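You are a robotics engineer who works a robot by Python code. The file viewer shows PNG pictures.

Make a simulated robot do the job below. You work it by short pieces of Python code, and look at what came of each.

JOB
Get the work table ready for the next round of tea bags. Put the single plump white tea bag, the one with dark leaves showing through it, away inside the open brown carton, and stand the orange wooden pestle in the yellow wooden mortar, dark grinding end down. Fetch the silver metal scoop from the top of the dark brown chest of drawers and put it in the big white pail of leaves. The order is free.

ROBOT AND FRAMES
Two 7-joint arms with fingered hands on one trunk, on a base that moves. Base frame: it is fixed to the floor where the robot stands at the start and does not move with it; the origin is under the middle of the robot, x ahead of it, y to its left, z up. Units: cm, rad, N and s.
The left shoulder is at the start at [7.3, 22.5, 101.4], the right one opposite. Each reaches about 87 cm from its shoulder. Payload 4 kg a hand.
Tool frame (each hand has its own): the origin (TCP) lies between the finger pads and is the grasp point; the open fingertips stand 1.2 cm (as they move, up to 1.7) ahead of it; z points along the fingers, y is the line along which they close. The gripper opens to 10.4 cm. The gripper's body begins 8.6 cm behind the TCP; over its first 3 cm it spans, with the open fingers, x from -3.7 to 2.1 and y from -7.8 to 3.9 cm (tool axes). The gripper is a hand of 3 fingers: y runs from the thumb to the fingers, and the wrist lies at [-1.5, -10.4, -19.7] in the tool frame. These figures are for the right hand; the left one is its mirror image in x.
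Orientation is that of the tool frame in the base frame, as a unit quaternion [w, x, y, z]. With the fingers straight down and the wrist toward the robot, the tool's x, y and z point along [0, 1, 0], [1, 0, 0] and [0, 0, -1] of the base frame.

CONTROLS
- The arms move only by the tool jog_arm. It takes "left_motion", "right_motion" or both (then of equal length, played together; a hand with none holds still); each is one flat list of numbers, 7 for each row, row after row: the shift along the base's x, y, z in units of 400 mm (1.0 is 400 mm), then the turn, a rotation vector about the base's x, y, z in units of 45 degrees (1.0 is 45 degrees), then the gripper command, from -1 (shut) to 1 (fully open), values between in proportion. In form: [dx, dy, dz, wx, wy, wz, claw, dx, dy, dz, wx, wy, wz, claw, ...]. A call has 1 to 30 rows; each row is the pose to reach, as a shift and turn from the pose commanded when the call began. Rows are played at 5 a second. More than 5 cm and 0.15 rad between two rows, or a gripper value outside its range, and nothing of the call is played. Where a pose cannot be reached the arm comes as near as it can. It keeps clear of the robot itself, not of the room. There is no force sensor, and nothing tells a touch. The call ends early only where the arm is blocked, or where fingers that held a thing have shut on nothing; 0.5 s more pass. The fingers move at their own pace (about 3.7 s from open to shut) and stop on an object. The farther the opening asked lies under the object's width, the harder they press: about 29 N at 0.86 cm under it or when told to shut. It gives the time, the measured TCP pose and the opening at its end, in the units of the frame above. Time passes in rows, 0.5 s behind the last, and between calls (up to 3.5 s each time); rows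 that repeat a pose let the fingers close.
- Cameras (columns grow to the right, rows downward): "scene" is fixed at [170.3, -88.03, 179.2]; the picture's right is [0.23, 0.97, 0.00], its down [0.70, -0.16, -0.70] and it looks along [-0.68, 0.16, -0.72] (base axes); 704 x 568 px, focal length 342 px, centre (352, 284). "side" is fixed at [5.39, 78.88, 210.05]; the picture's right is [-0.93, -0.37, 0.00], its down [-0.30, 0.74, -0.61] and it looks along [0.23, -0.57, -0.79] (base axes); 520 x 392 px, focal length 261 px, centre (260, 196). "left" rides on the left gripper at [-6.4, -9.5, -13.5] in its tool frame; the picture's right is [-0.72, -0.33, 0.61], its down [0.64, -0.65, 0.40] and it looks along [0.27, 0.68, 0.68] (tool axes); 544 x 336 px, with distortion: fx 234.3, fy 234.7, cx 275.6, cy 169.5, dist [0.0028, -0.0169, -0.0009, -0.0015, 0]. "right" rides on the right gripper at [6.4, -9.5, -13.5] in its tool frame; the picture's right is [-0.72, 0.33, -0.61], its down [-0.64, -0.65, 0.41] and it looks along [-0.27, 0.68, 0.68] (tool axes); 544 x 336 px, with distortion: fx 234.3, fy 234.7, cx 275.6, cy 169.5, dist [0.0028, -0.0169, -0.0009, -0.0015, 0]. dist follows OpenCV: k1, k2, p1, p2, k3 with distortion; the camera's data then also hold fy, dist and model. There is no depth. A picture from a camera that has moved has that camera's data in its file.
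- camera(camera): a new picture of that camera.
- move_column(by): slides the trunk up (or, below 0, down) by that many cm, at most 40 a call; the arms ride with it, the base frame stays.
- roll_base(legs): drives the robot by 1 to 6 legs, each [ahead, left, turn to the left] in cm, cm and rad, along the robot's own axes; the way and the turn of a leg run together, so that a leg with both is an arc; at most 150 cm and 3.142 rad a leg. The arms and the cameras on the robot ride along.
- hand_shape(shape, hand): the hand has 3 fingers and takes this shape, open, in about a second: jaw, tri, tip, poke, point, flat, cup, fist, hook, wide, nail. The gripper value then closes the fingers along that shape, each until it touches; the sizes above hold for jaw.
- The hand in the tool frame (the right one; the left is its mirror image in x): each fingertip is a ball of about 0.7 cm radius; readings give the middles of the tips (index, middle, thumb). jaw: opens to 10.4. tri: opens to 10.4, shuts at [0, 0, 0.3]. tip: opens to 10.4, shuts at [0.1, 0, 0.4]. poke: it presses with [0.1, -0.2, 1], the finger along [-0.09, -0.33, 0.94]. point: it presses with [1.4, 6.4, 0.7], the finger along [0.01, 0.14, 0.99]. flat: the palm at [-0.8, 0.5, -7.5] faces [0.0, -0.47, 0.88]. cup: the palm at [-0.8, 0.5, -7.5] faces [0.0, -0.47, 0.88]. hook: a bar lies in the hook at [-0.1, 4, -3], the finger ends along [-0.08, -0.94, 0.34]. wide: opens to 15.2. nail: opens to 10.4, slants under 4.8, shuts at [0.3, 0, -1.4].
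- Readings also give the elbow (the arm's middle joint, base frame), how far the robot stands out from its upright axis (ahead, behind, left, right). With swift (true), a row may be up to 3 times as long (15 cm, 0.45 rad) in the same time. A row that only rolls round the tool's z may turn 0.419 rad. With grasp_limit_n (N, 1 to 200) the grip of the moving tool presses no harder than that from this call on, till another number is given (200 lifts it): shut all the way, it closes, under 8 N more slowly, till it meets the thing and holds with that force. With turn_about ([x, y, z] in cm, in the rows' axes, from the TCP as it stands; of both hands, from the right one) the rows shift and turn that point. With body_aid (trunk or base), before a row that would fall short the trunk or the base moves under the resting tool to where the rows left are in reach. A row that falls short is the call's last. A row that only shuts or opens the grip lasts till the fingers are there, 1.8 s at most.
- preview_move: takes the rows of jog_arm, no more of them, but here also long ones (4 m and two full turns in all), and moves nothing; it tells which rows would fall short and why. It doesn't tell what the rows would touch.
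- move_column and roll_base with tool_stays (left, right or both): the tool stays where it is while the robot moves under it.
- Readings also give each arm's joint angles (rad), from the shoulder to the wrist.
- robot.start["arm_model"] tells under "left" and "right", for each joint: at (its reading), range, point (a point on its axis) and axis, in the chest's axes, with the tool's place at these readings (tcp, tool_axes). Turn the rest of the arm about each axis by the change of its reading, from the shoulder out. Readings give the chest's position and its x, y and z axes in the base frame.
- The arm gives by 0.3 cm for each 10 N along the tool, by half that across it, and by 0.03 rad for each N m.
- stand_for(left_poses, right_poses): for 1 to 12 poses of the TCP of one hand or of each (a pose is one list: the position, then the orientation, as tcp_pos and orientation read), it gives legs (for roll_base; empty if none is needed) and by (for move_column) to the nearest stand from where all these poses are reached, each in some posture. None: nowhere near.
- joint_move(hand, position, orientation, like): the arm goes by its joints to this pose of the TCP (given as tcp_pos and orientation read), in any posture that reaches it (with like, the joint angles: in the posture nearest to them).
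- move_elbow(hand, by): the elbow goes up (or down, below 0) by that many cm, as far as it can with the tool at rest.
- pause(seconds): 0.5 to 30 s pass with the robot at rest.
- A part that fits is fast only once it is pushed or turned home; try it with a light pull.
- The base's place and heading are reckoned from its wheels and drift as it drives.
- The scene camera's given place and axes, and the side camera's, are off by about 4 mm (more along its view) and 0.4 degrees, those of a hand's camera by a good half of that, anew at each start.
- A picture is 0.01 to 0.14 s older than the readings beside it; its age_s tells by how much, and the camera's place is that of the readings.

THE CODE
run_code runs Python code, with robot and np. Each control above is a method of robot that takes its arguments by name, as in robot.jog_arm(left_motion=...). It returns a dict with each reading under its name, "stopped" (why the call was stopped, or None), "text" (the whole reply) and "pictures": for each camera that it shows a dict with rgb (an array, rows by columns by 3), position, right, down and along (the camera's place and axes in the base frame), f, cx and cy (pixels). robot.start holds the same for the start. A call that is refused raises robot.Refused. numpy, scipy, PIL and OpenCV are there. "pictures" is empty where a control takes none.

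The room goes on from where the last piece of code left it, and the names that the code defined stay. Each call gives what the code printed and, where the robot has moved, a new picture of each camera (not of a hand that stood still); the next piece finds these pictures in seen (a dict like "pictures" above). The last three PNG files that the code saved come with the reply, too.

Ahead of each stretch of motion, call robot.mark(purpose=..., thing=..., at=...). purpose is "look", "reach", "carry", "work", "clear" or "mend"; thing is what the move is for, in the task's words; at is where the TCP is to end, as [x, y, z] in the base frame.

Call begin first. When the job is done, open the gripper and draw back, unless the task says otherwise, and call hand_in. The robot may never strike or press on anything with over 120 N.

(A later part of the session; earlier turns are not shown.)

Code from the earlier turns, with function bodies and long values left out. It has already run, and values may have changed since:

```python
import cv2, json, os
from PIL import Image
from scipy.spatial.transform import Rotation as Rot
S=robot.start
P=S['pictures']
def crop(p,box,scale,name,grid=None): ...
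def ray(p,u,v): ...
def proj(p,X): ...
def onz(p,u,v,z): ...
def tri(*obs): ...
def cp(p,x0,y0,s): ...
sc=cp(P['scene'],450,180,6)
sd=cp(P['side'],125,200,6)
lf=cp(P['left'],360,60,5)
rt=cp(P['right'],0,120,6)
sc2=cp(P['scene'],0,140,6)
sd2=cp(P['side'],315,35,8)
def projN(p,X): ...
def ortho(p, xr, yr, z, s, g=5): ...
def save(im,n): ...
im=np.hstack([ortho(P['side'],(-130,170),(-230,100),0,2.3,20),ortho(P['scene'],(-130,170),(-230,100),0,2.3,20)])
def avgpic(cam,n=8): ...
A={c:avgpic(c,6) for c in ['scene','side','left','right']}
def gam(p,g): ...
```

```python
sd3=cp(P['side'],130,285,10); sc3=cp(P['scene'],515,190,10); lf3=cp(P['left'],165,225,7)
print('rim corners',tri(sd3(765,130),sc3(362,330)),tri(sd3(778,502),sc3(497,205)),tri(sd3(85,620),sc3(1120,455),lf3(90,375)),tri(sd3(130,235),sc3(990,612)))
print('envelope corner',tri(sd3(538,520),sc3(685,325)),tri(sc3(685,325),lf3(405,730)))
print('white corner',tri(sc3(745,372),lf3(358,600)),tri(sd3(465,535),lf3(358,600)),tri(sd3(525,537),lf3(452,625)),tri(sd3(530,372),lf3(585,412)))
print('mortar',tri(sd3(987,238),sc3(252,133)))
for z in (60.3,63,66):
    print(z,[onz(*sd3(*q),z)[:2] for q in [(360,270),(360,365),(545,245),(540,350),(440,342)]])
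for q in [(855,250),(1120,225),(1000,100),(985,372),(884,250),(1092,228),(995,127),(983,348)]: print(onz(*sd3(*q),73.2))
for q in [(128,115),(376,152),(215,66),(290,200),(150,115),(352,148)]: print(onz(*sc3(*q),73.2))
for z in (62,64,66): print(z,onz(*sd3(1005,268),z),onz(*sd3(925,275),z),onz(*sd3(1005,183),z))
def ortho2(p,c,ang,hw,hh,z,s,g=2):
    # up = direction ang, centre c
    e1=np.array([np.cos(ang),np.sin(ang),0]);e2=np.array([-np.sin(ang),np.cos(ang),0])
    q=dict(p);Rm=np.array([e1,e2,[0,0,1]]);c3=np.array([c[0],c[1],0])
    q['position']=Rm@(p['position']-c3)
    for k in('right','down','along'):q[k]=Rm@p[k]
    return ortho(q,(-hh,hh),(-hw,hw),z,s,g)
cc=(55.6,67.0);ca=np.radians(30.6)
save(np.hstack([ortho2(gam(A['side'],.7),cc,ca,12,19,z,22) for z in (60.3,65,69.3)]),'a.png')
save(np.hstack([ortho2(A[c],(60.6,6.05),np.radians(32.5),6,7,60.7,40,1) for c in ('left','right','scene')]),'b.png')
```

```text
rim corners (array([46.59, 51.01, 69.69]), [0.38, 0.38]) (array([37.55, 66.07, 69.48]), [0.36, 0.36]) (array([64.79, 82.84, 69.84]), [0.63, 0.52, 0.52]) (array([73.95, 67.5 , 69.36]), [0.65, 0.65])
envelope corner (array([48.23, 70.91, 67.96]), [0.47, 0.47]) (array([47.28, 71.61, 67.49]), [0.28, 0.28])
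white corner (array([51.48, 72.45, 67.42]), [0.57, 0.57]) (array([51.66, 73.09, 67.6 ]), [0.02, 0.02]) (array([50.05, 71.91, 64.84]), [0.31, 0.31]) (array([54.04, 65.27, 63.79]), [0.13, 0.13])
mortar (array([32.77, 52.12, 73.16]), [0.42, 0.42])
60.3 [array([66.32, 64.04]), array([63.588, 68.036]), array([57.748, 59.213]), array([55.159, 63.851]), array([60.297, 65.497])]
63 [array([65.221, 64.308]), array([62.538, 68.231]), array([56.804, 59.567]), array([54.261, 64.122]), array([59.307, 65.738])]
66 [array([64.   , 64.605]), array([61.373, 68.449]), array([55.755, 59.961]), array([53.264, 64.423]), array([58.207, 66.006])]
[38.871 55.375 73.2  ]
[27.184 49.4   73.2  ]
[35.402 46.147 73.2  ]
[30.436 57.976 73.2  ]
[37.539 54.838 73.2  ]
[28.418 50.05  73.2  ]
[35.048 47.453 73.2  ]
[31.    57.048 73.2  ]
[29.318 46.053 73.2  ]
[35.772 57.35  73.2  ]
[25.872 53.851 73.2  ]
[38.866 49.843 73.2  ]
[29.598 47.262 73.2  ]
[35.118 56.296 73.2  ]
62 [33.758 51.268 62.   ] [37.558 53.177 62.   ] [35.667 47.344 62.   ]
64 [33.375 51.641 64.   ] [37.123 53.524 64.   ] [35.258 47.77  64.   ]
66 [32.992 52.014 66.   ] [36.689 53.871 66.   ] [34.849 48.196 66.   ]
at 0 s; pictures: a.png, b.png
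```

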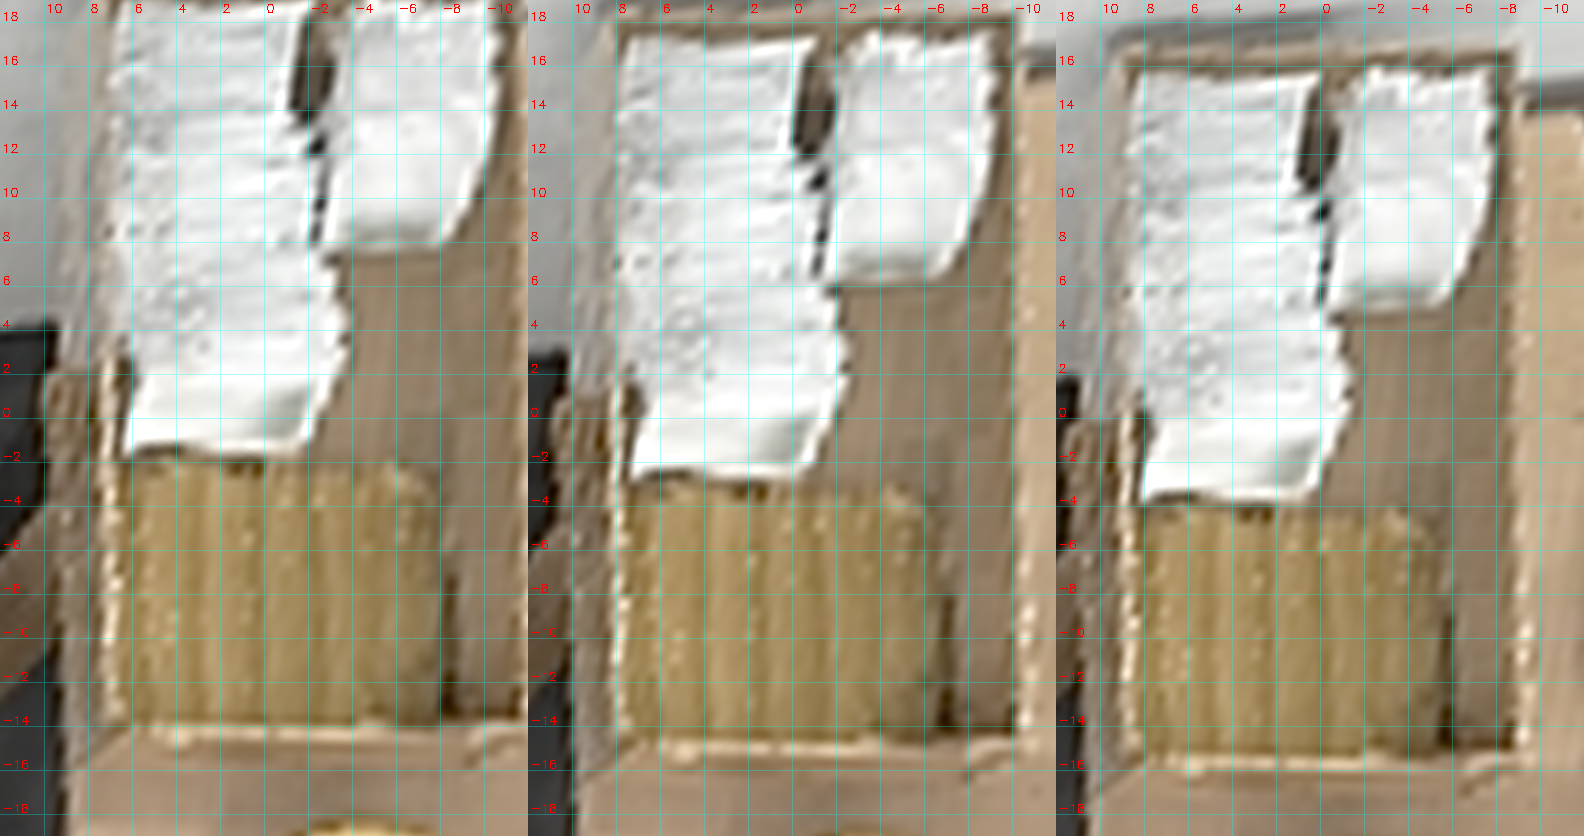

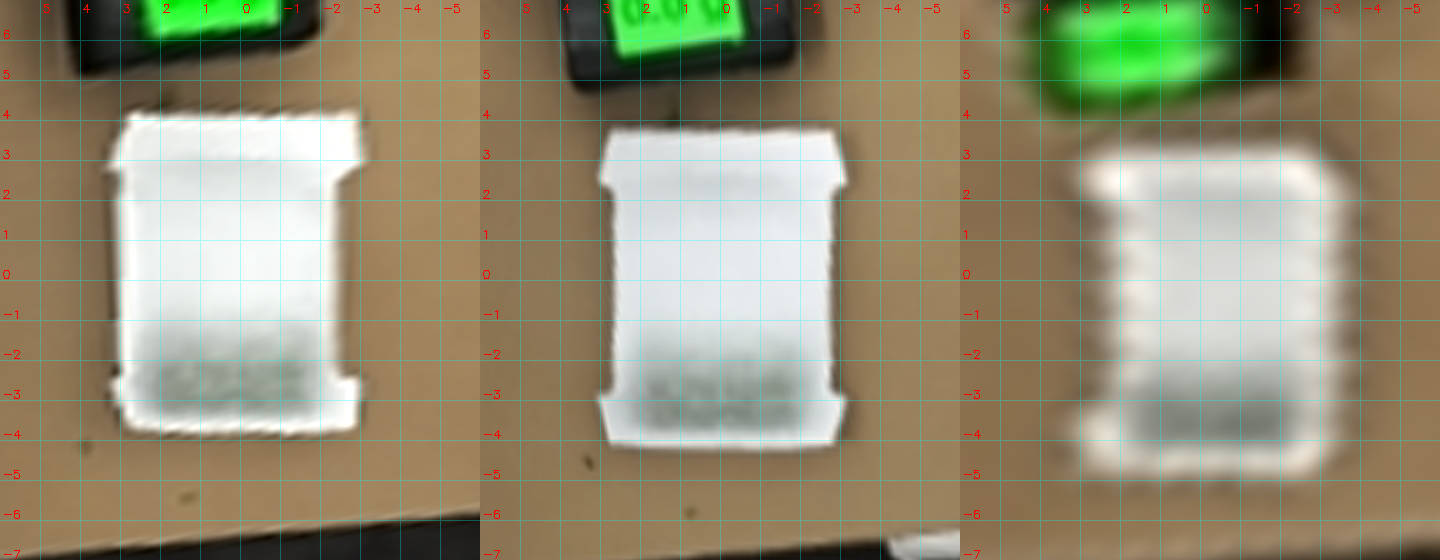

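```python
from scipy.optimize import least_squares
from scipy.spatial.transform import Slerp
AM=S['arm_model']
last=S
def q2R(q): return Rot.from_quat([q[1],q[2],q[3],q[0]]).as_matrix()
def R2q(R): x,y,z,w=Rot.from_matrix(R).as_quat(); return [float(w),float(x),float(y),float(z)]
def rv(a,ang): a=np.array(a,float); return Rot.from_rotvec(a/np.linalg.norm(a)*ang).as_matrix()
def chest(r=None):
    r=r or last; return np.array(r['chest position'],float),np.array(r['chest axes'],float).T
def fk(h,q,ch=None):
    m=AM[h];R=np.eye(3);t=np.zeros(3);pts=[]
    for i in range(7):
        p=np.array(m['point'][i]);pts.append(R@p+t)
        Ri=rv(m['axis'][i],q[i]-m['at'][i]); t=t+R@(p-Ri@p);R=R@Ri
    cpos,cR=ch or chest()
    return cpos+cR@(R@np.array(m['tcp'])+t),cR@R@np.array(m['tool_axes']).T,np.array([cpos+cR@p for p in pts])
def ik(h,p,R,q0,ch=None,w=0.02):
    lo,hi=np.array(AM[h]['range']).T;q0=np.clip(q0,lo+1e-3,hi-1e-3)
    def f(q):
        a,b,_=fk(h,q,ch)
        m=np.minimum(q-lo,hi-q)
        return np.r_[a-p,20*Rot.from_matrix(b@R.T).as_rotvec(),w*(q-q0),0.15*np.maximum(0,.3-m)]
    s=least_squares(f,q0,bounds=(lo,hi),max_nfev=60)
    return s.x,np.linalg.norm(s.fun[:6]),np.minimum(s.x-lo,hi-s.x).min()
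def Rdown(yaw_deg):
    a=np.radians(yaw_deg);y=np.array([np.cos(a),np.sin(a),0]);z=np.array([0,0,-1.]);return np.array([np.cross(y,z),y,z]).T
def Rx(d):return rv([1,0,0],np.radians(d))
def Ry(d):return rv([0,1,0],np.radians(d))
def Rz(d):return rv([0,0,1],np.radians(d))
def pose(h,r=None):
    r=r or last; return np.array(r[h+'_tcp_pos'],float),q2R(r[h+'_orientation'])
def track(h,wps,q0=None,start=None,ch=None,n=6):
    q=np.array(last[h+'_joint angles']) if q0 is None else q0
    p0,R0=start or pose(h)
    for p,R in wps:
        p=np.array(p,float);sl=Slerp([0,1],Rot.from_matrix([R0,R]));me=0;mm=9
        for t in np.linspace(0,1,n+1)[1:]:
            q,e,m=ik(h,p0+(p-p0)*t,sl(t).as_matrix(),q,ch);me=max(me,e);mm=min(mm,m)
        pts=fk(h,q,ch)[2]
        print(p,'q',q.round(2),'err %.2f marg %.2f'%(me,mm),'elbow',pts[3].round(0),'wrist',pts[5].round(0))
        p0,R0=p,R
    return q
print(fk('left',S['left_joint angles'])[0],S['left_tcp_pos'])
q=track('left',[([58,10,75],Rdown(-57.5)),([60.6,6,61.2],Rdown(-57.5)),([60,10,76],Rdown(-57.5)),([59,63.5,76],Rdown(-59.4)),([59,63.5,64],Rdown(-59.4))])
print()
q=track('right',[([60,4,75],Rdown(122.5)),([60.6,6,61.2],Rdown(122.5)),([60,10,76],Rdown(122.5)),([59,63.5,76],Rdown(120.6)),([59,63.5,64],Rdown(120.6))])
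```

```text
[40.933 34.603 94.938] [41.14, 34.72, 94.79]
[58. 10. 75.] q [ 0.74  0.73 -0.57  1.74  1.18 -1.27 -0.21] err 0.00 marg 0.18 elbow [30. 40. 86.] wrist [54. 20. 95.]
[60.6  6.  61.2] q [ 0.68  0.52 -0.71  1.4   1.05 -1.02 -0.38] err 0.00 marg 0.78 elbow [30. 34. 81.] wrist [56. 16. 81.]
[60. 10. 76.] q [ 0.79  0.71 -0.57  1.66  1.2  -1.27 -0.25] err 0.00 marg 0.73 elbow [31. 39. 87.] wrist [56. 20. 96.]
[59.  63.5 76. ] q [ 1.02  1.08 -0.33  0.18  1.54 -1.56 -1.8 ] err 3.29 marg 0.15 elbow [30. 46. 99.] wrist [52. 70. 96.]
[59.  63.5 64. ] q [ 0.9   1.03 -1.1   0.19  2.37 -1.29 -1.93] err 4.73 marg 0.15 elbow [30. 45. 94.] wrist [50. 68. 85.]

[60.  4. 75.] q [ 1.18  0.18 -0.58  0.8   1.43 -1.69 -1.46] err 0.00 marg 0.29 elbow [ 39. -20.  92.] wrist [67. -4. 95.]
[60.6  6.  61.2] q [ 1.26 -0.03 -0.97  0.18  1.76 -1.39 -1.87] err 0.89 marg 0.15 elbow [ 38. -12.  92.] wrist [66. -2. 81.]
[60. 10. 76.] q [ 1.43  0.15 -1.1   0.58  1.96 -1.47 -1.51] err 0.44 marg 0.15 elbow [ 40. -16.  98.] wrist [67.  2. 96.]
[59.  63.5 76. ] q [ 1.73 -0.4  -1.57  0.46  2.49 -0.4  -1.3 ] err 24.16 marg 0.00 elbow [ 31.   1. 100.] wrist [46. 29. 94.]
[59.  63.5 64. ] q [ 1.51 -0.4  -1.57  0.5   2.31 -0.32 -1.35] err 26.68 marg 0.00 elbow [31. -0. 95.] wrist [46. 27. 86.]
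at 0 s; pictures: none, as the robot has not moved
```

```python
from scipy.interpolate import PchipInterpolator
def gw(w,full=10.4): return float(np.clip(2*w/full-1,-1,1))
GR={'left':1.0,'right':1.0}
def plan(h,wps,step=4.0,astep=0.13,ease=True,n=None,start=None,g0=None):
    p0,R0=start or pose(h); g0=GR[h] if g0 is None else g0
    Ps=[p0]+[np.array(w[0],float) for w in wps];Rs=[R0];Gs=[g0]
    for w in wps:
        Rs.append(Rs[-1] if w[1] is None else w[1]);Gs.append(Gs[-1] if len(w)<3 or w[2] is None else w[2])
    T=[0]
    for i,w in enumerate(wps):
        st=w[3] if len(w)>3 else step
        T.append(T[-1]+max(np.linalg.norm(Ps[i+1]-Ps[i])/st,Rot.from_matrix(Rs[i+1]@Rs[i].T).magnitude()/astep,0.5))
    T=np.array(T);ip=PchipInterpolator(T,np.array(Ps));sl=Slerp(T,Rot.from_matrix(Rs))
    N=n or int(np.ceil(T[-1]))+(1 if ease else 0)
    while True:
        wts=np.ones(N)
        if ease and N>2: wts[0]=.55;wts[-1]=.45
        ts=np.minimum(np.cumsum(wts)/wts.sum()*T[-1],T[-1])
        pp=ip(ts);rr=sl(ts).as_matrix();gg=np.interp(ts,T,Gs)
        dp=np.linalg.norm(np.diff(np.vstack([p0,pp]),axis=0),axis=1).max()
        if dp<4.9 or n: break
        N+=1
    rows=[]
    for p,R,g in zip(pp,rr,gg):
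        rows+=list((p-p0)/40)+list(Rot.from_matrix(R@R0.T).as_rotvec()/(np.pi/4))+[float(g)]
    return [float(x) for x in rows],pp,rr,gg
def show(r,h=None):
    print('stopped:',r['stopped'],'t',r.get('t'))
    for k in r:
        if (h and k.startswith(h+'_')) or k in('robot x, y, heading','chest position'): print(' ',k,r[k])
def go(h,wps,step=4.0,astep=0.13,ease=True,**kw):
    global last
    rows,pp,rr,gg=plan(h,wps,step,astep,ease)
    print(len(pp),'rows')
    r=robot.jog_arm(**{h+'_motion':rows},**kw);last=r;GR[h]=float(gg[-1]);show(r,h);return r
def prev(h,wps,**kw):
    rows,pp,rr,gg=plan(h,wps,**kw);print(len(pp),'rows');print(robot.preview_move(**{h+'_motion':rows})['text'])
Rb=Rdown(-57.5)
W=[([56,13,79],Rdown(-42),gw(8.8)),([60.6,6.1,67],Rb,gw(8.0))]
prev('left',W)
robot.mark(purpose='reach',thing='plump white tea bag',at=[60.6,6.1,61.2])
r=go('left',W)
```

```text
13 rows
every row is in reach
left fingertips at the last pose, as now bent (base frame): [[63.2, 0.8, 66.9], [64.6, 1.6, 66.8], [57.4, 11.0, 67.0]]
13 rows
stopped: None t 4.0
  left_tcp_pos [60.56, 6.22, 67.29]
  left_orientation [0.002, 0.96, 0.281, 0.002]
  left_width 7.88
  left_shape jaw
  left_fingertips [[-0.63, 4.66, 0.39], [1.12, 4.65, 0.39], [-0.02, -4.85, 0.33]]
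  left_joint angles [0.759, 0.623, -0.73, 1.541, 1.11, -1.075, -0.255]
  left_elbow [31.2, 36.54, 84.53]
  robot x, y, heading [-0.29, 0.1, 0.0]
  chest position [0.38, -0.04, 101.36]
at 4 s; pictures: scene, left, side
```

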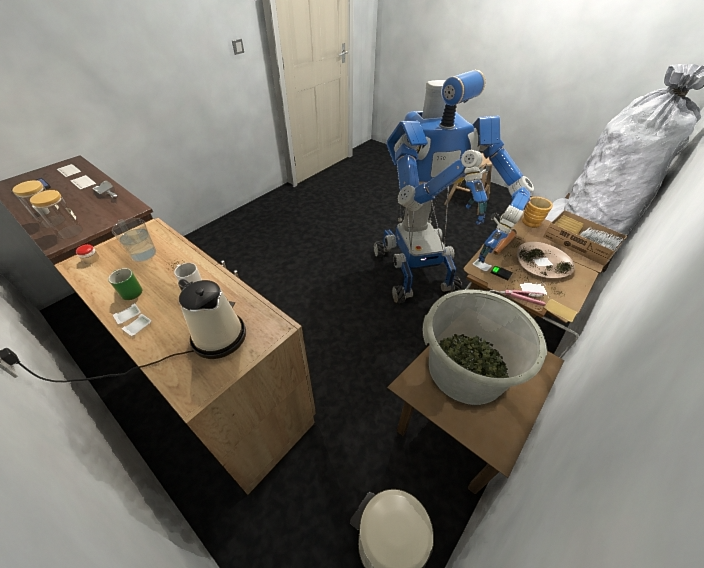

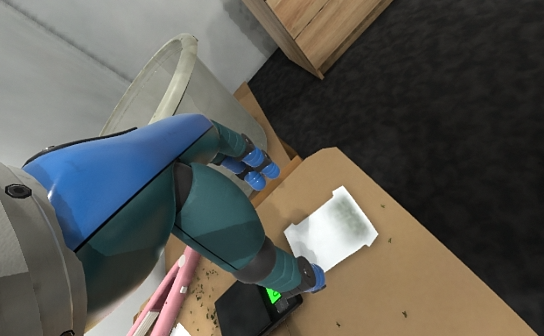

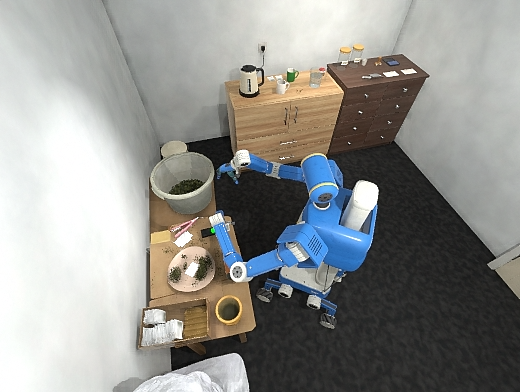

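```python
L1=avgpic('left',4);R1=avgpic('right',4)
crop(gam(L1,1.6),(265,165,405,305),7,'a.png',10)
crop(R1,(0,110,190,300),5,'c.png',10)
save(np.hstack([ortho2(p,(60.6,6.05),np.radians(32.5),6,7,60.7,40,1) for p in (A['left'],L1,R1)]),'b.png')
def tips(h,r=None):
    r=r or last;p,R=pose(h,r);return p+np.array(r[h+'_fingertips'])@R.T
print(tips('left'),[proj(R1,t) for t in tips('left')],[proj(L1,t) for t in tips('left')])
```

```text
[[62.544  1.955 66.921]
 [64.012  2.907 66.926]
 [57.93  10.293 66.936]] [array([114.152, 214.66 ]), array([116.169, 203.311]), array([ 28.03 , 203.474])] [array([272.533, 170.443]), array([258.609, 182.994]), array([314.387, 279.269])]
at 4 s; pictures: a.png, c.png, b.png
```

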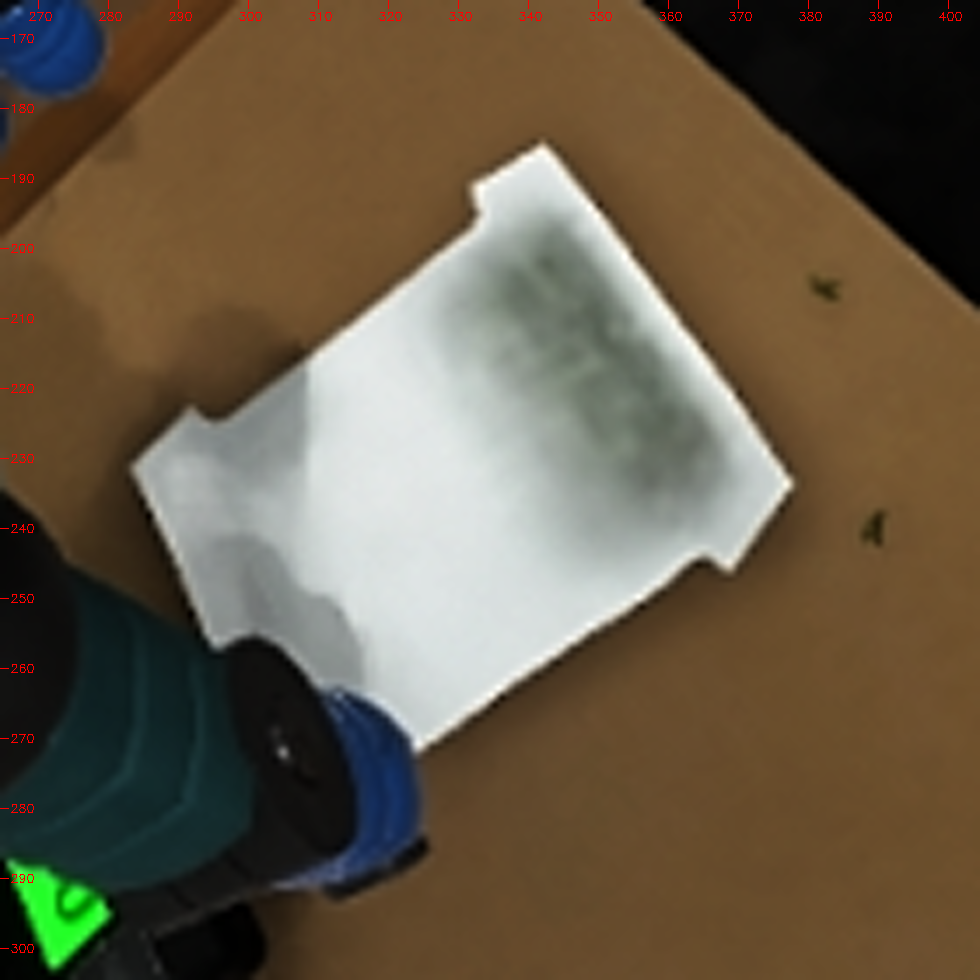

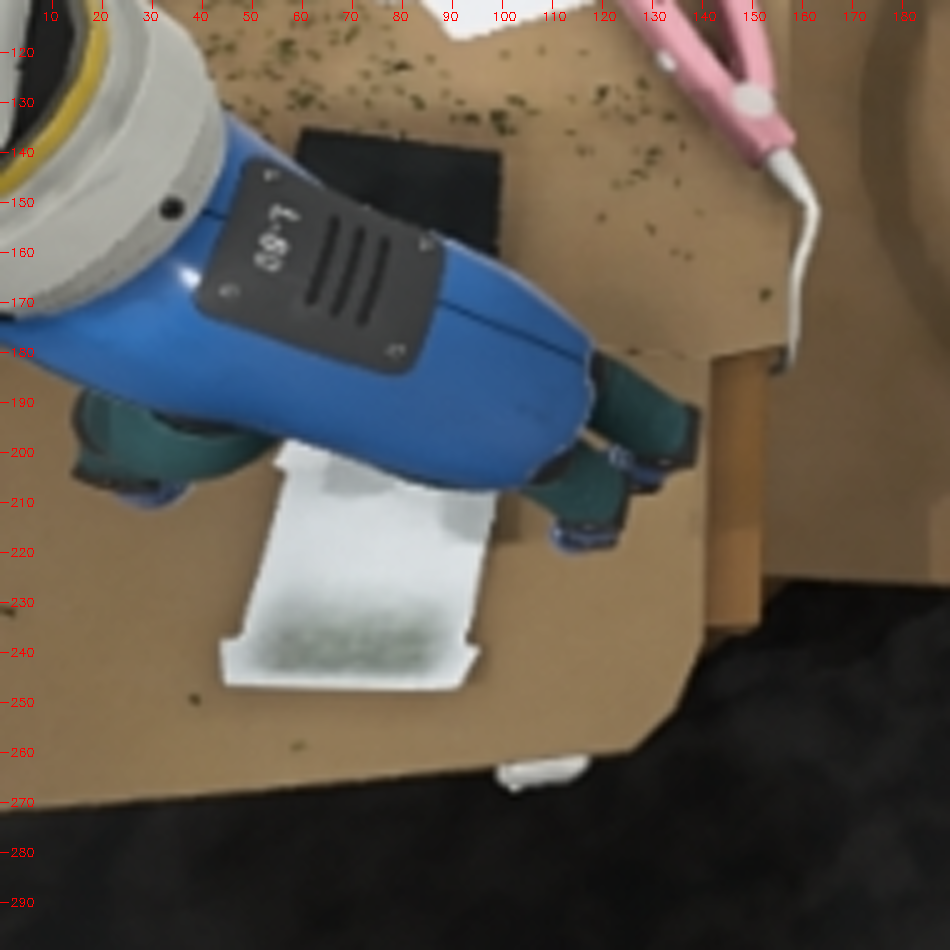

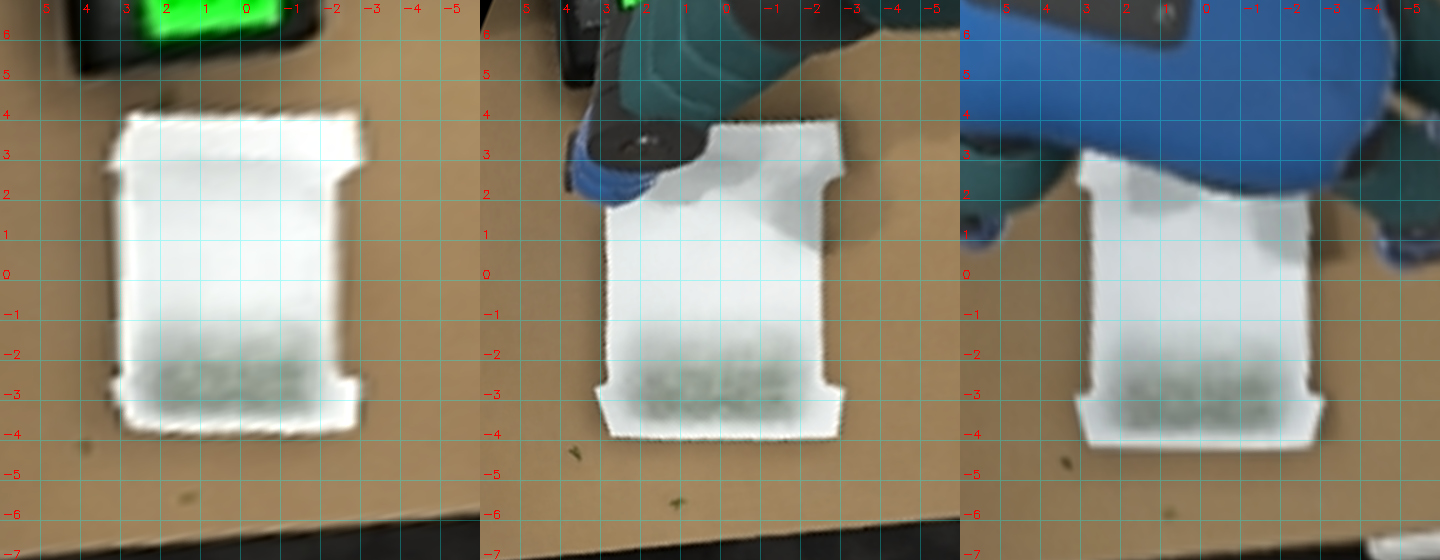

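```python
l1=cp(L1,265,165,7)
print(tri(l1(876,528),lf(586,288)),tri(l1(876,528),rt(237,783)),tri(l1(876,528),lf(586,288),rt(237,783)))
print(tri(l1(825,288),lf(650,229)),tri(l1(825,288),rt(359,839)))
print(tri((L1,337.5,324),lf(343,344)),tri((L1,404.5,314),lf(478,389)),tri((L1,404.5,314),rt(10,678)))
print(tri(l1(543,143),lf(620,135)),tri(l1(793,483),lf(580,264)),tri(l1(131,468),lf(388,140)))
for q in [(543,143),(793,483),(131,468)]: print(onz(*l1(*q),60.7))
```

```text
(array([55.25,  6.71, 60.05]), [0.12, 0.12]) (array([55.15,  6.56, 59.83]), [0.08, 0.08]) (array([55.22,  6.62, 59.89]), [0.03, 0.21, 0.18])
(array([55.51,  3.87, 60.2 ]), [0.1, 0.1]) (array([55.44,  3.68, 59.97]), [0.09, 0.09])
(array([59.86, 13.21, 59.73]), [0.09, 0.09]) (array([54.7 , 11.78, 59.92]), [0.09, 0.09]) (array([54.55, 11.67, 59.85]), [0.11, 0.11])
(array([58.71,  1.84, 61.23]), [0.13, 0.13]) (array([56.04,  6.22, 60.31]), [0.09, 0.09]) (array([66.08,  5.57, 60.09]), [0.07, 0.07])
[58.876  1.493 60.7  ]
[55.856  6.244 60.7  ]
[65.513  5.755 60.7  ]
at 4 s; pictures: none, as the robot has not moved
```

```python
robot.mark(purpose='reach',thing='plump white tea bag',at=[60.55,5.95,61.2])
rows,pp,rr,gg=plan('left',[([60.55,5.95,61.2],Rb,gw(7.0))],step=2.2)
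rows+=rows[-7:-1]+[-1.0]
r=robot.jog_arm(left_motion=rows,grasp_limit_n=6);last=r;GR['left']=-1;show(r,'left');print(r['text'])
```

```text
stopped: None t 8.0
  left_tcp_pos [60.56, 5.8, 61.2]
  left_orientation [0.001, 0.96, 0.281, -0.002]
  left_width 1.02
  left_shape jaw
  left_fingertips [[-0.57, 0.97, 0.46], [1.08, 0.75, 0.42], [0.03, -1.85, 0.39]]
  left_joint angles [0.712, 0.56, -0.77, 1.419, 1.087, -0.977, -0.337]
  left_elbow [30.45, 35.25, 82.18]
  robot x, y, heading [-0.29, 0.1, 0.0]
  chest position [0.35, -0.05, 101.36]
t: 8.0
left_tcp_pos: [60.56, 5.8, 61.2]
left_orientation: [0.001, 0.96, 0.281, -0.002]
left_width: 1.02
left_shape: jaw
left_fingertips: [[-0.57, 0.97, 0.46], [1.08, 0.75, 0.42], [0.03, -1.85, 0.39]]
left_joint angles: [0.712, 0.56, -0.77, 1.419, 1.087, -0.977, -0.337]
left_elbow: [30.45, 35.25, 82.18]
right_tcp_pos: [60.46, -8.05, 94.04]
right_orientation: [-0.001, 0.707, 0.707, -0.001]
right_width: 10.34
right_shape: jaw
right_fingertips: [[0.59, 5.71, 0.29], [-1.03, 5.91, 0.37], [-0.06, -5.85, 0.23]]
right_joint angles: [1.07, 0.415, -0.349, 1.799, 0.518, -2.016, 0.733]
right_elbow: [38.01, -28.53, 91.14]
left joints allow a turn about the tool's z of: [1.222, -2.967]
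trunk travel left (down, up): [-42.9, 51.1]
robot x, y, heading: [-0.29, 0.1, 0.0]
stands out: [68.2, 33.2, 43.1, 35.5]
chest position: [0.35, -0.05, 101.36]
chest axes: [[1.0, 0.0, -0.0026], [0.0, 1.0, -0.0002], [0.0026, 0.0002, 1.0]]
at 8 s; pictures: scene, left, side
```

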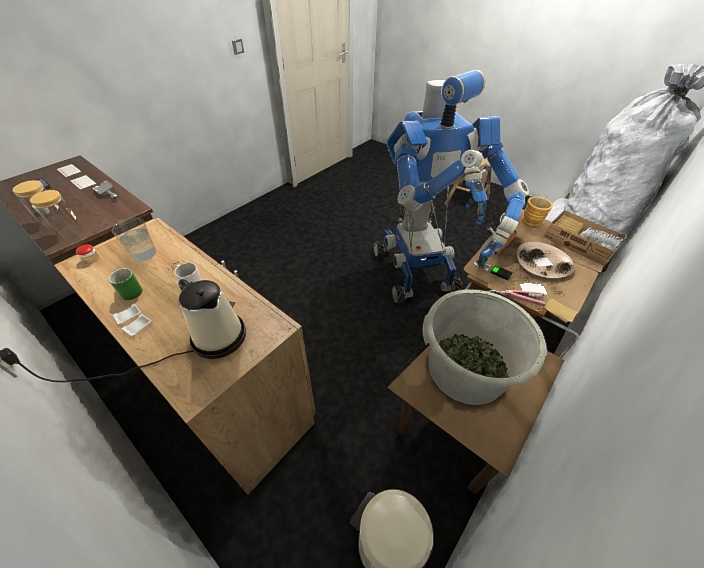

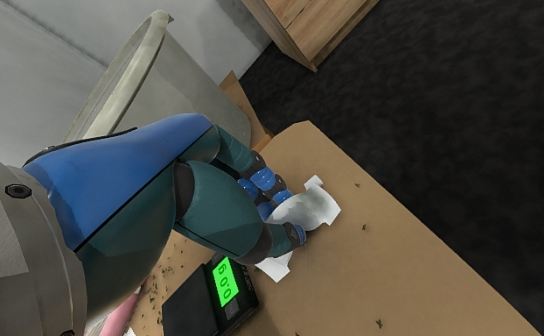

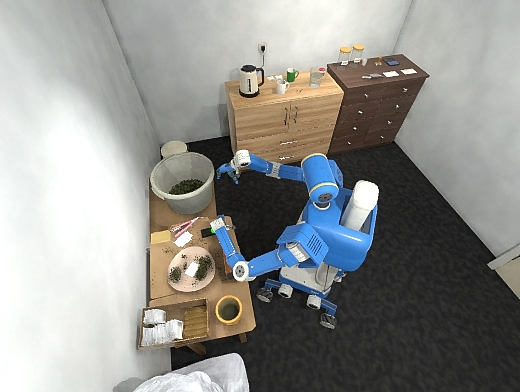

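```python
L2=avgpic('left',3);R2=avgpic('right',3)
crop(L2,(220,150,360,300),7,'a.png',10)
crop(R2,(0,150,150,280),6,'b.png',10)
def cpos(a,b,z): return np.array([cc[0]+a*np.cos(ca)-b*np.sin(ca),cc[1]+a*np.sin(ca)+b*np.cos(ca),z])
print(cpos(1.2,-4.7,62))
for yaw in (30.6,0,-20,-40):
    print(yaw);q=track('left',[([60,8,70],Rb),([59,35,78],Rdown((yaw-57)/2)),(cpos(1.2,-4.7,75),Rdown(yaw)),(cpos(1.2,-4.7,62),Rdown(yaw))])
```

```text
[59.025 63.565 62.   ]
30.6
[60.  8. 70.] q [ 0.76  0.68 -0.69  1.6   1.16 -1.12 -0.25] err 0.00 marg 0.88 elbow [31. 38. 86.] wrist [56. 18. 90.]
[59. 35. 78.] q [ 0.45  1.17 -0.3   1.8   1.12 -1.16  0.25] err 0.00 marg 0.70 elbow [20. 50. 92.] wrist [49. 39. 98.]
[59.025 63.565 75.   ] q [ 0.4   1.24 -0.2   1.21  0.98 -1.05  0.43] err 0.00 marg 0.77 elbow [18. 52. 93.] wrist [49. 60. 95.]
[59.025 63.565 62.   ] q [ 0.39  1.05 -0.28  0.99  0.89 -0.81  0.38] err 0.00 marg 0.96 elbow [20. 49. 88.] wrist [49. 60. 82.]
0
[60.  8. 70.] q [ 0.76  0.68 -0.69  1.6   1.16 -1.12 -0.25] err 0.00 marg 0.88 elbow [31. 38. 86.] wrist [56. 18. 90.]
[59. 35. 78.] q [ 0.47  1.18 -0.31  1.7   1.35 -1.13 -0.12] err 0.00 marg 0.77 elbow [20. 50. 92.] wrist [51. 41. 98.]
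[59.025 63.565 75.   ] q [ 0.47  1.23 -0.19  0.97  1.44 -1.04 -0.42] err 0.00 marg 0.88 elbow [20. 51. 94.] wrist [49. 65. 95.]
[59.025 63.565 62.   ] q [ 0.49  1.02 -0.22  0.69  1.44 -0.86 -0.67] err 0.00 marg 0.66 elbow [22. 48. 88.] wrist [49. 65. 82.]
-20
[60.  8. 70.] q [ 0.76  0.68 -0.69  1.6   1.16 -1.12 -0.25] err 0.00 marg 0.88 elbow [31. 38. 86.] wrist [56. 18. 90.]
[59. 35. 78.] q [ 0.5   1.16 -0.31  1.62  1.48 -1.17 -0.37] err 0.00 marg 0.81 elbow [21. 50. 92.] wrist [52. 43. 98.]
[59.025 63.565 75.   ] q [ 0.67  1.16 -0.22  0.65  1.59 -1.23 -0.99] err 0.00 marg 0.62 elbow [24. 49. 95.] wrist [50. 69. 95.]
[59.025 63.565 62.   ] q [ 0.79  0.96 -0.41  0.18  1.78 -1.05 -1.37] err 0.70 marg 0.15 elbow [29. 45. 92.] wrist [49. 68. 82.]
-40
[60.  8. 70.] q [ 0.76  0.68 -0.69  1.6   1.16 -1.12 -0.25] err 0.00 marg 0.88 elbow [31. 38. 86.] wrist [56. 18. 90.]
[59. 35. 78.] q [ 0.55  1.14 -0.32  1.54  1.58 -1.24 -0.6 ] err 0.00 marg 0.77 elbow [22. 50. 92.] wrist [53. 44. 98.]
[59.025 63.565 75.   ] q [ 0.99  1.09 -0.44  0.18  1.7  -1.41 -1.54] err 1.17 marg 0.15 elbow [30. 46. 99.] wrist [51. 70. 95.]
[59.025 63.565 62.   ] q [ 0.85  1.01 -1.1   0.19  2.46 -1.13 -1.7 ] err 3.05 marg 0.15 elbow [29. 45. 92.] wrist [49. 68. 83.]
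at 12 s; pictures: a.png, b.png
```

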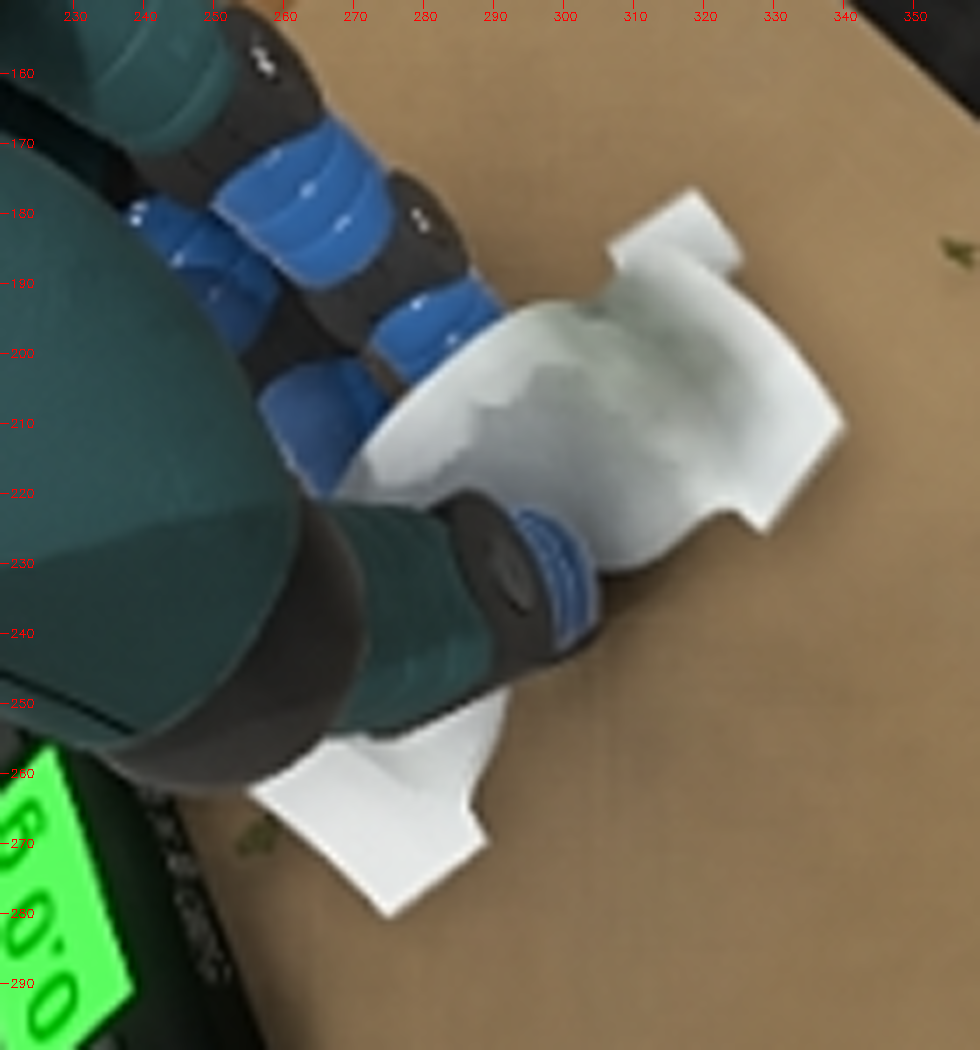

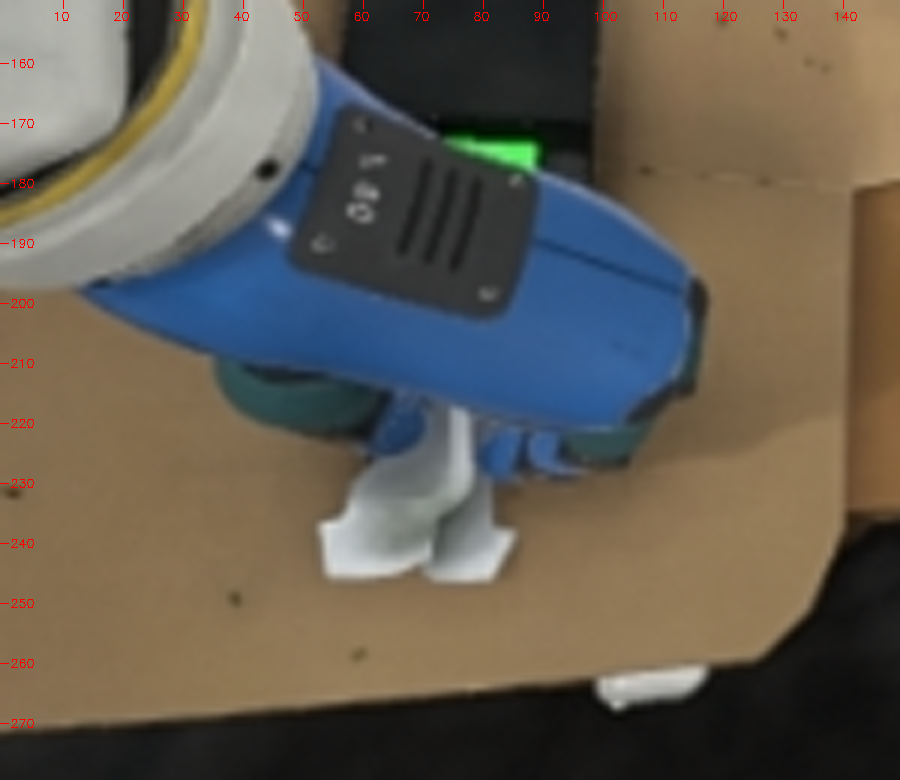

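```python
robot.mark(purpose='carry',thing='plump white tea bag',at=[59.0,63.6,62.5])
r=go('left',[([60.5,5.9,64.5],None,-1,2.0),([60.2,9,71],Rdown(-53),-1,3.0)])
crop(r['pictures']['left'] if r['pictures'] else robot.camera(camera='left')['pictures']['left'],(220,150,360,300),5,'a.png',10)
```

```text
6 rows
stopped: None t 13.9
  left_tcp_pos [60.23, 9.08, 70.93]
  left_orientation [-0.002, 0.948, 0.317, 0.0]
  left_width 0.41
  left_shape jaw
  left_fingertips [[-0.65, 0.61, 0.26], [1.09, 0.48, 0.5], [0.02, -1.03, 0.12]]
  left_joint angles [0.756, 0.705, -0.672, 1.644, 1.112, -1.147, -0.152]
  left_elbow [30.84, 38.81, 85.98]
  robot x, y, heading [-0.29, 0.1, 0.0]
  chest position [0.39, -0.03, 101.36]
at 14 s; pictures: scene, left, side, a.png
```

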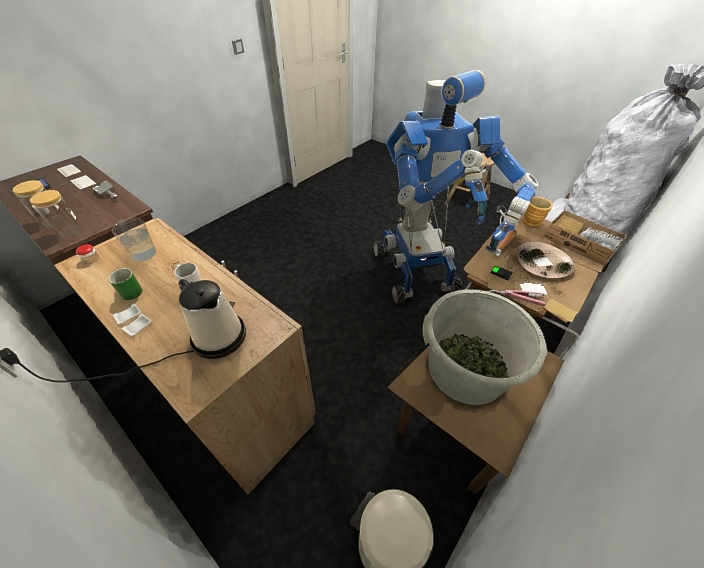

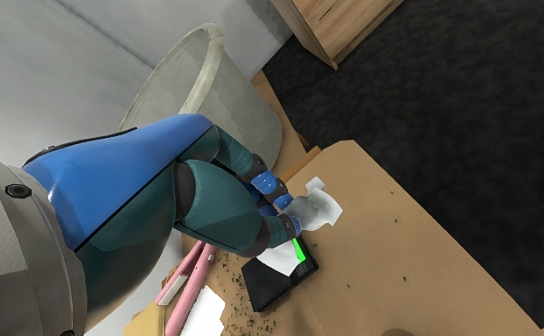

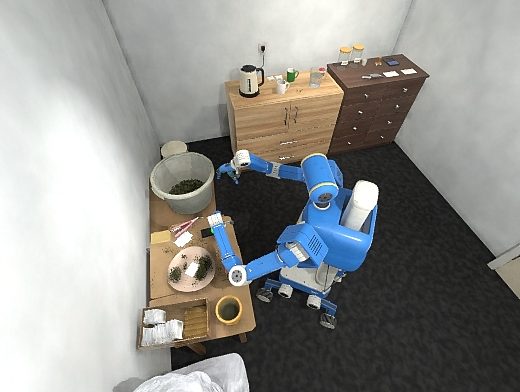

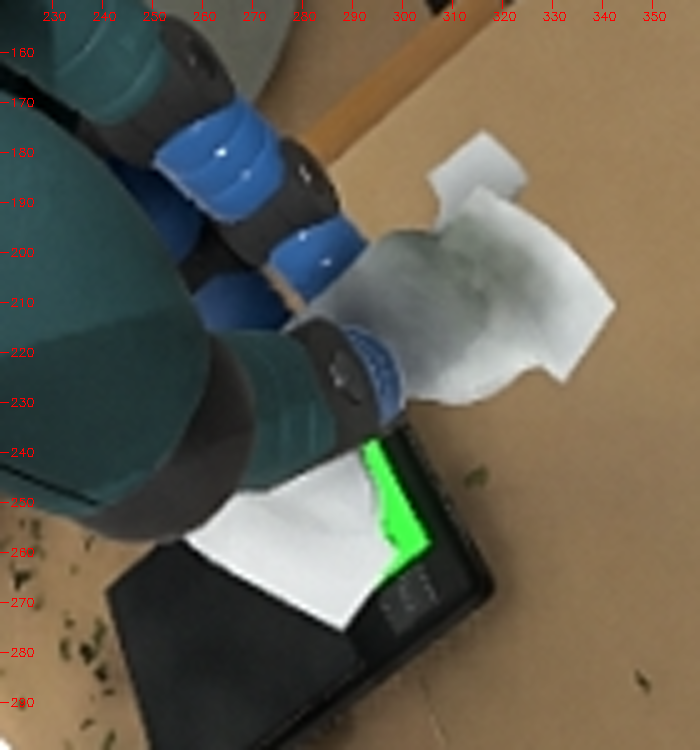

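```python
Rc=Rdown(30.6)
r=go('left',[([59.5,30,75.5],Rdown(-20),-1),(cpos(1.6,-4.2,75.5),Rc,-1)],step=3.6)
L3=avgpic('left',3);D3=avgpic('side',3)
crop(gam(L3,.8),(180,130,420,336),5,'a.png',10)
crop(gam(D3,.7),(130,285,250,355),8,'b.png',10)
```

```text
17 rows
stopped: None t 22.2
  left_tcp_pos [59.19, 64.18, 75.49]
  left_orientation [-0.004, 0.498, 0.867, 0.001]
  left_width 0.06
  left_shape jaw
  left_fingertips [[-0.53, 0.6, 0.44], [1.03, 0.38, 0.47], [0.21, -0.91, 0.19]]
  left_joint angles [0.41, 1.248, -0.194, 1.208, 0.983, -1.066, 0.417]
  left_elbow [17.92, 51.94, 93.76]
  robot x, y, heading [-0.29, 0.1, 0.0]
  chest position [0.2, 0.23, 101.31]
at 23 s; pictures: scene, left, side, a.png, b.png
```

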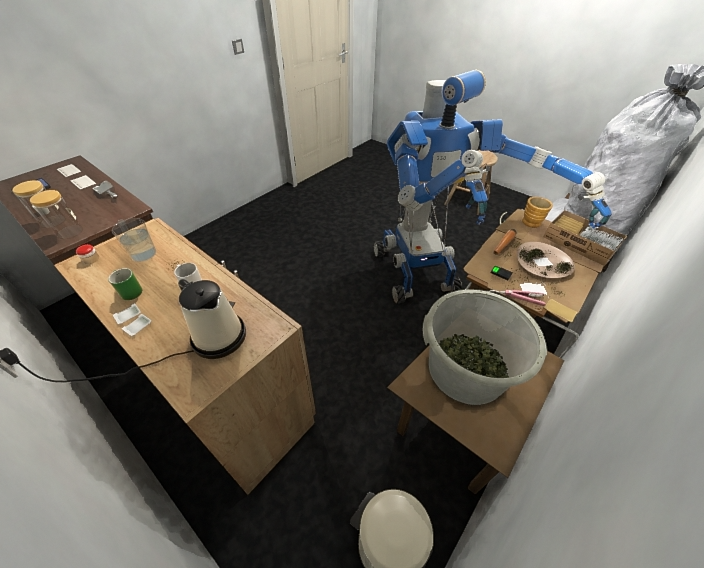

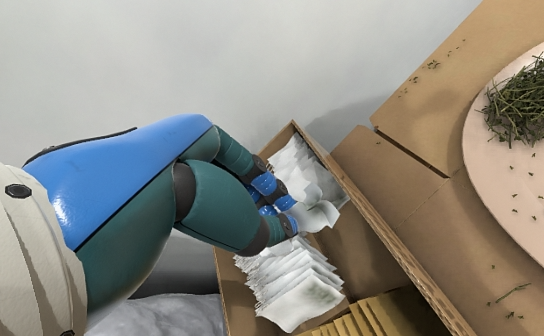

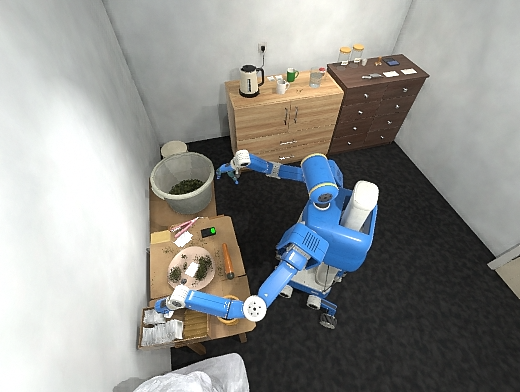

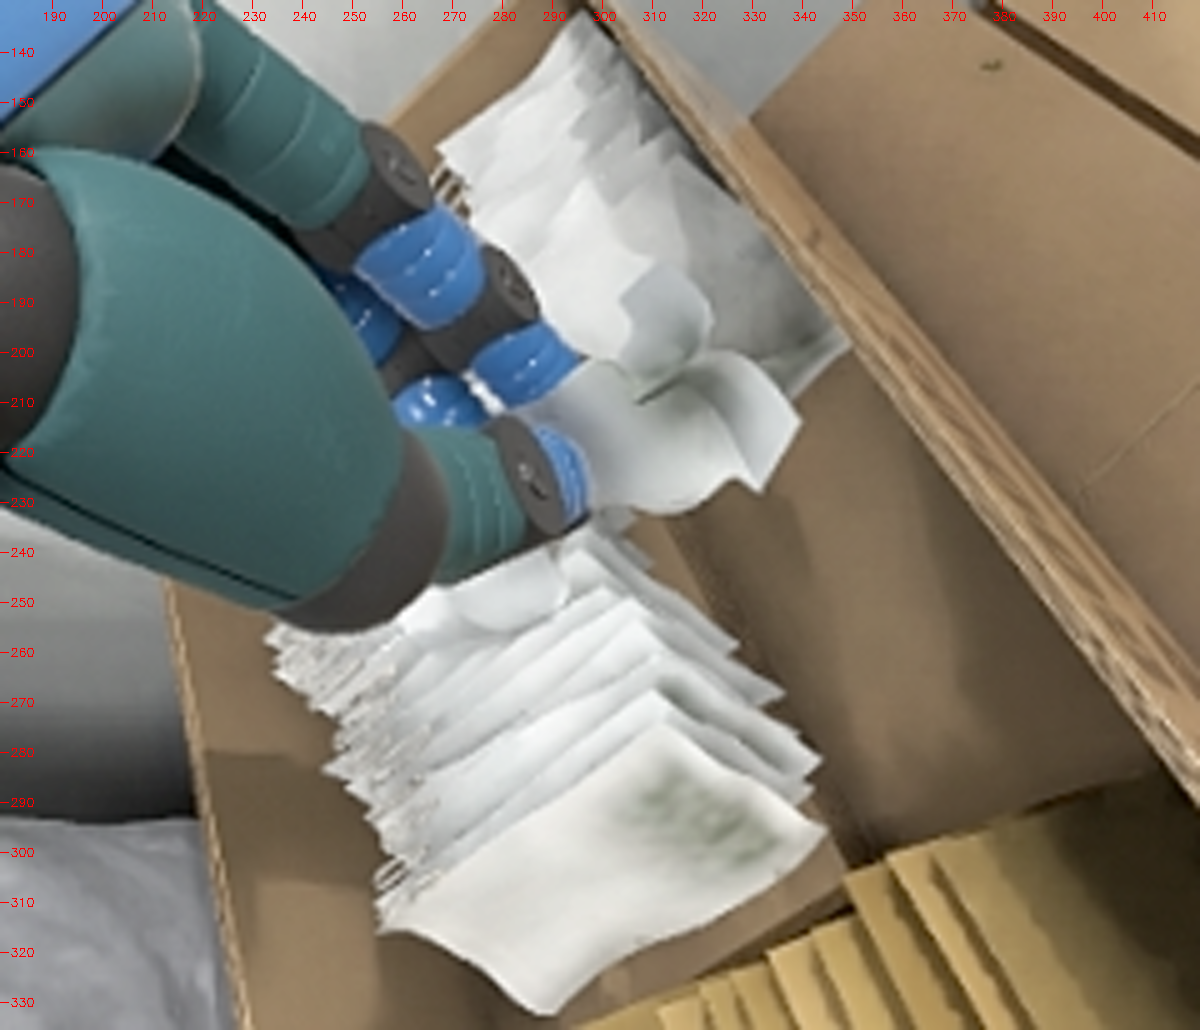

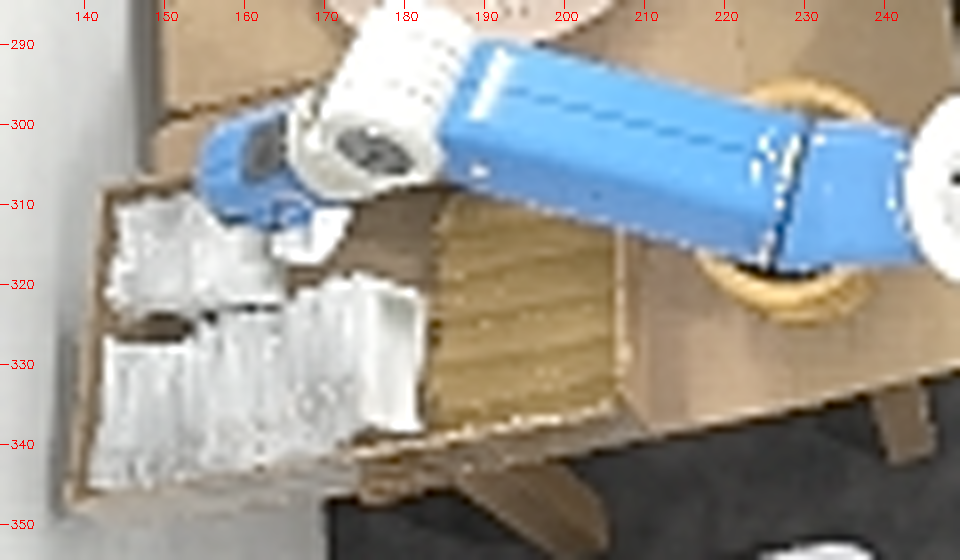

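```python
l3=cp(L3,180,130,5)
def cin(X):
    X=np.array(X);d=X[:2]-cc;return np.array([d@[np.cos(ca),np.sin(ca)],d@[-np.sin(ca),np.cos(ca)],X[2]])
for q in [(600,25),(850,350),(1198,815)]: print('wall in',cin(onz(*l3(*q),69.5)))
print('row corner',cin(tri(l3(826,830),lf3(585,412))[0]),tri(l3(826,830),lf3(585,412)),cin(tri(l3(826,830),sd3(530,372))[0]))
print('row top corner',cin(tri(l3(668,724),lf3(480,392))[0]),cin(tri(l3(378,932),lf3(358,600))[0]))
for q in [(826,830),(822,760),(785,692),(740,645)]: print('row low',cin(onz(*l3(*q),61.5)))
for q in [(668,724),(632,598),(590,530)]: print('row top',cin(onz(*l3(*q),66.5)))
for q in [(848,345),(790,395)]: print('stack',cin(onz(*l3(*q),61.5)))
for q in [(845,875),(885,855),(930,848),(768,952)]: print('env',cin(onz(*l3(*q),67.5)))
for q in [(1040,800),(1190,770)]: print('env low',cin(onz(*l3(*q),60.5)))
for q in [(802,420),(762,490),(660,262),(520,632)]: print('bag',cin(onz(*l3(*q),74.6)))
print(cin(pose('left')[0]),cin(L3['position']))
```

```text
wall in [13.581 -7.827 69.5  ]
wall in [ 2.646 -8.035 69.5  ]
wall in [-5.76  -8.114 69.5  ]
row corner [-2.391 -1.096 64.1  ] (array([54.1 , 64.84, 64.1 ]), [0.19, 0.19]) [-2.108 -0.833 62.88 ]
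row top corner [ 0.259  0.045 66.3  ] [-0.428  7.154 67.78 ]
row low [-1.815 -0.308 61.5  ]
row low [-0.603 -0.997 61.5  ]
row low [ 1.035 -0.989 61.5  ]
row low [ 2.514 -0.542 61.5  ]
row top [ 0.171 -0.239 66.5  ]
row top [ 2.757 -0.707 66.5  ]
row top [ 4.646 -0.484 66.5  ]
stack [ 7.095 -6.952 61.5  ]
stack [ 6.975 -4.985 61.5  ]
env [-3.843 -2.518 67.5  ]
env [-3.899 -3.31  67.5  ]
env [-4.145 -4.045 67.5  ]
env [-4.214 -0.633 67.5  ]
env low [-3.23  -4.448 60.5  ]
env low [-4.107 -7.284 60.5  ]
bag [-0.481 -7.684 74.6  ]
bag [-0.932 -6.711 74.6  ]
bag [ 3.041 -7.192 74.6  ]
bag [-0.46  -2.479 74.6  ]
[ 1.655 -4.255 75.49 ] [ -7.852 -10.762  89.01 ]
at 23 s; pictures: none, as the robot has not moved
```

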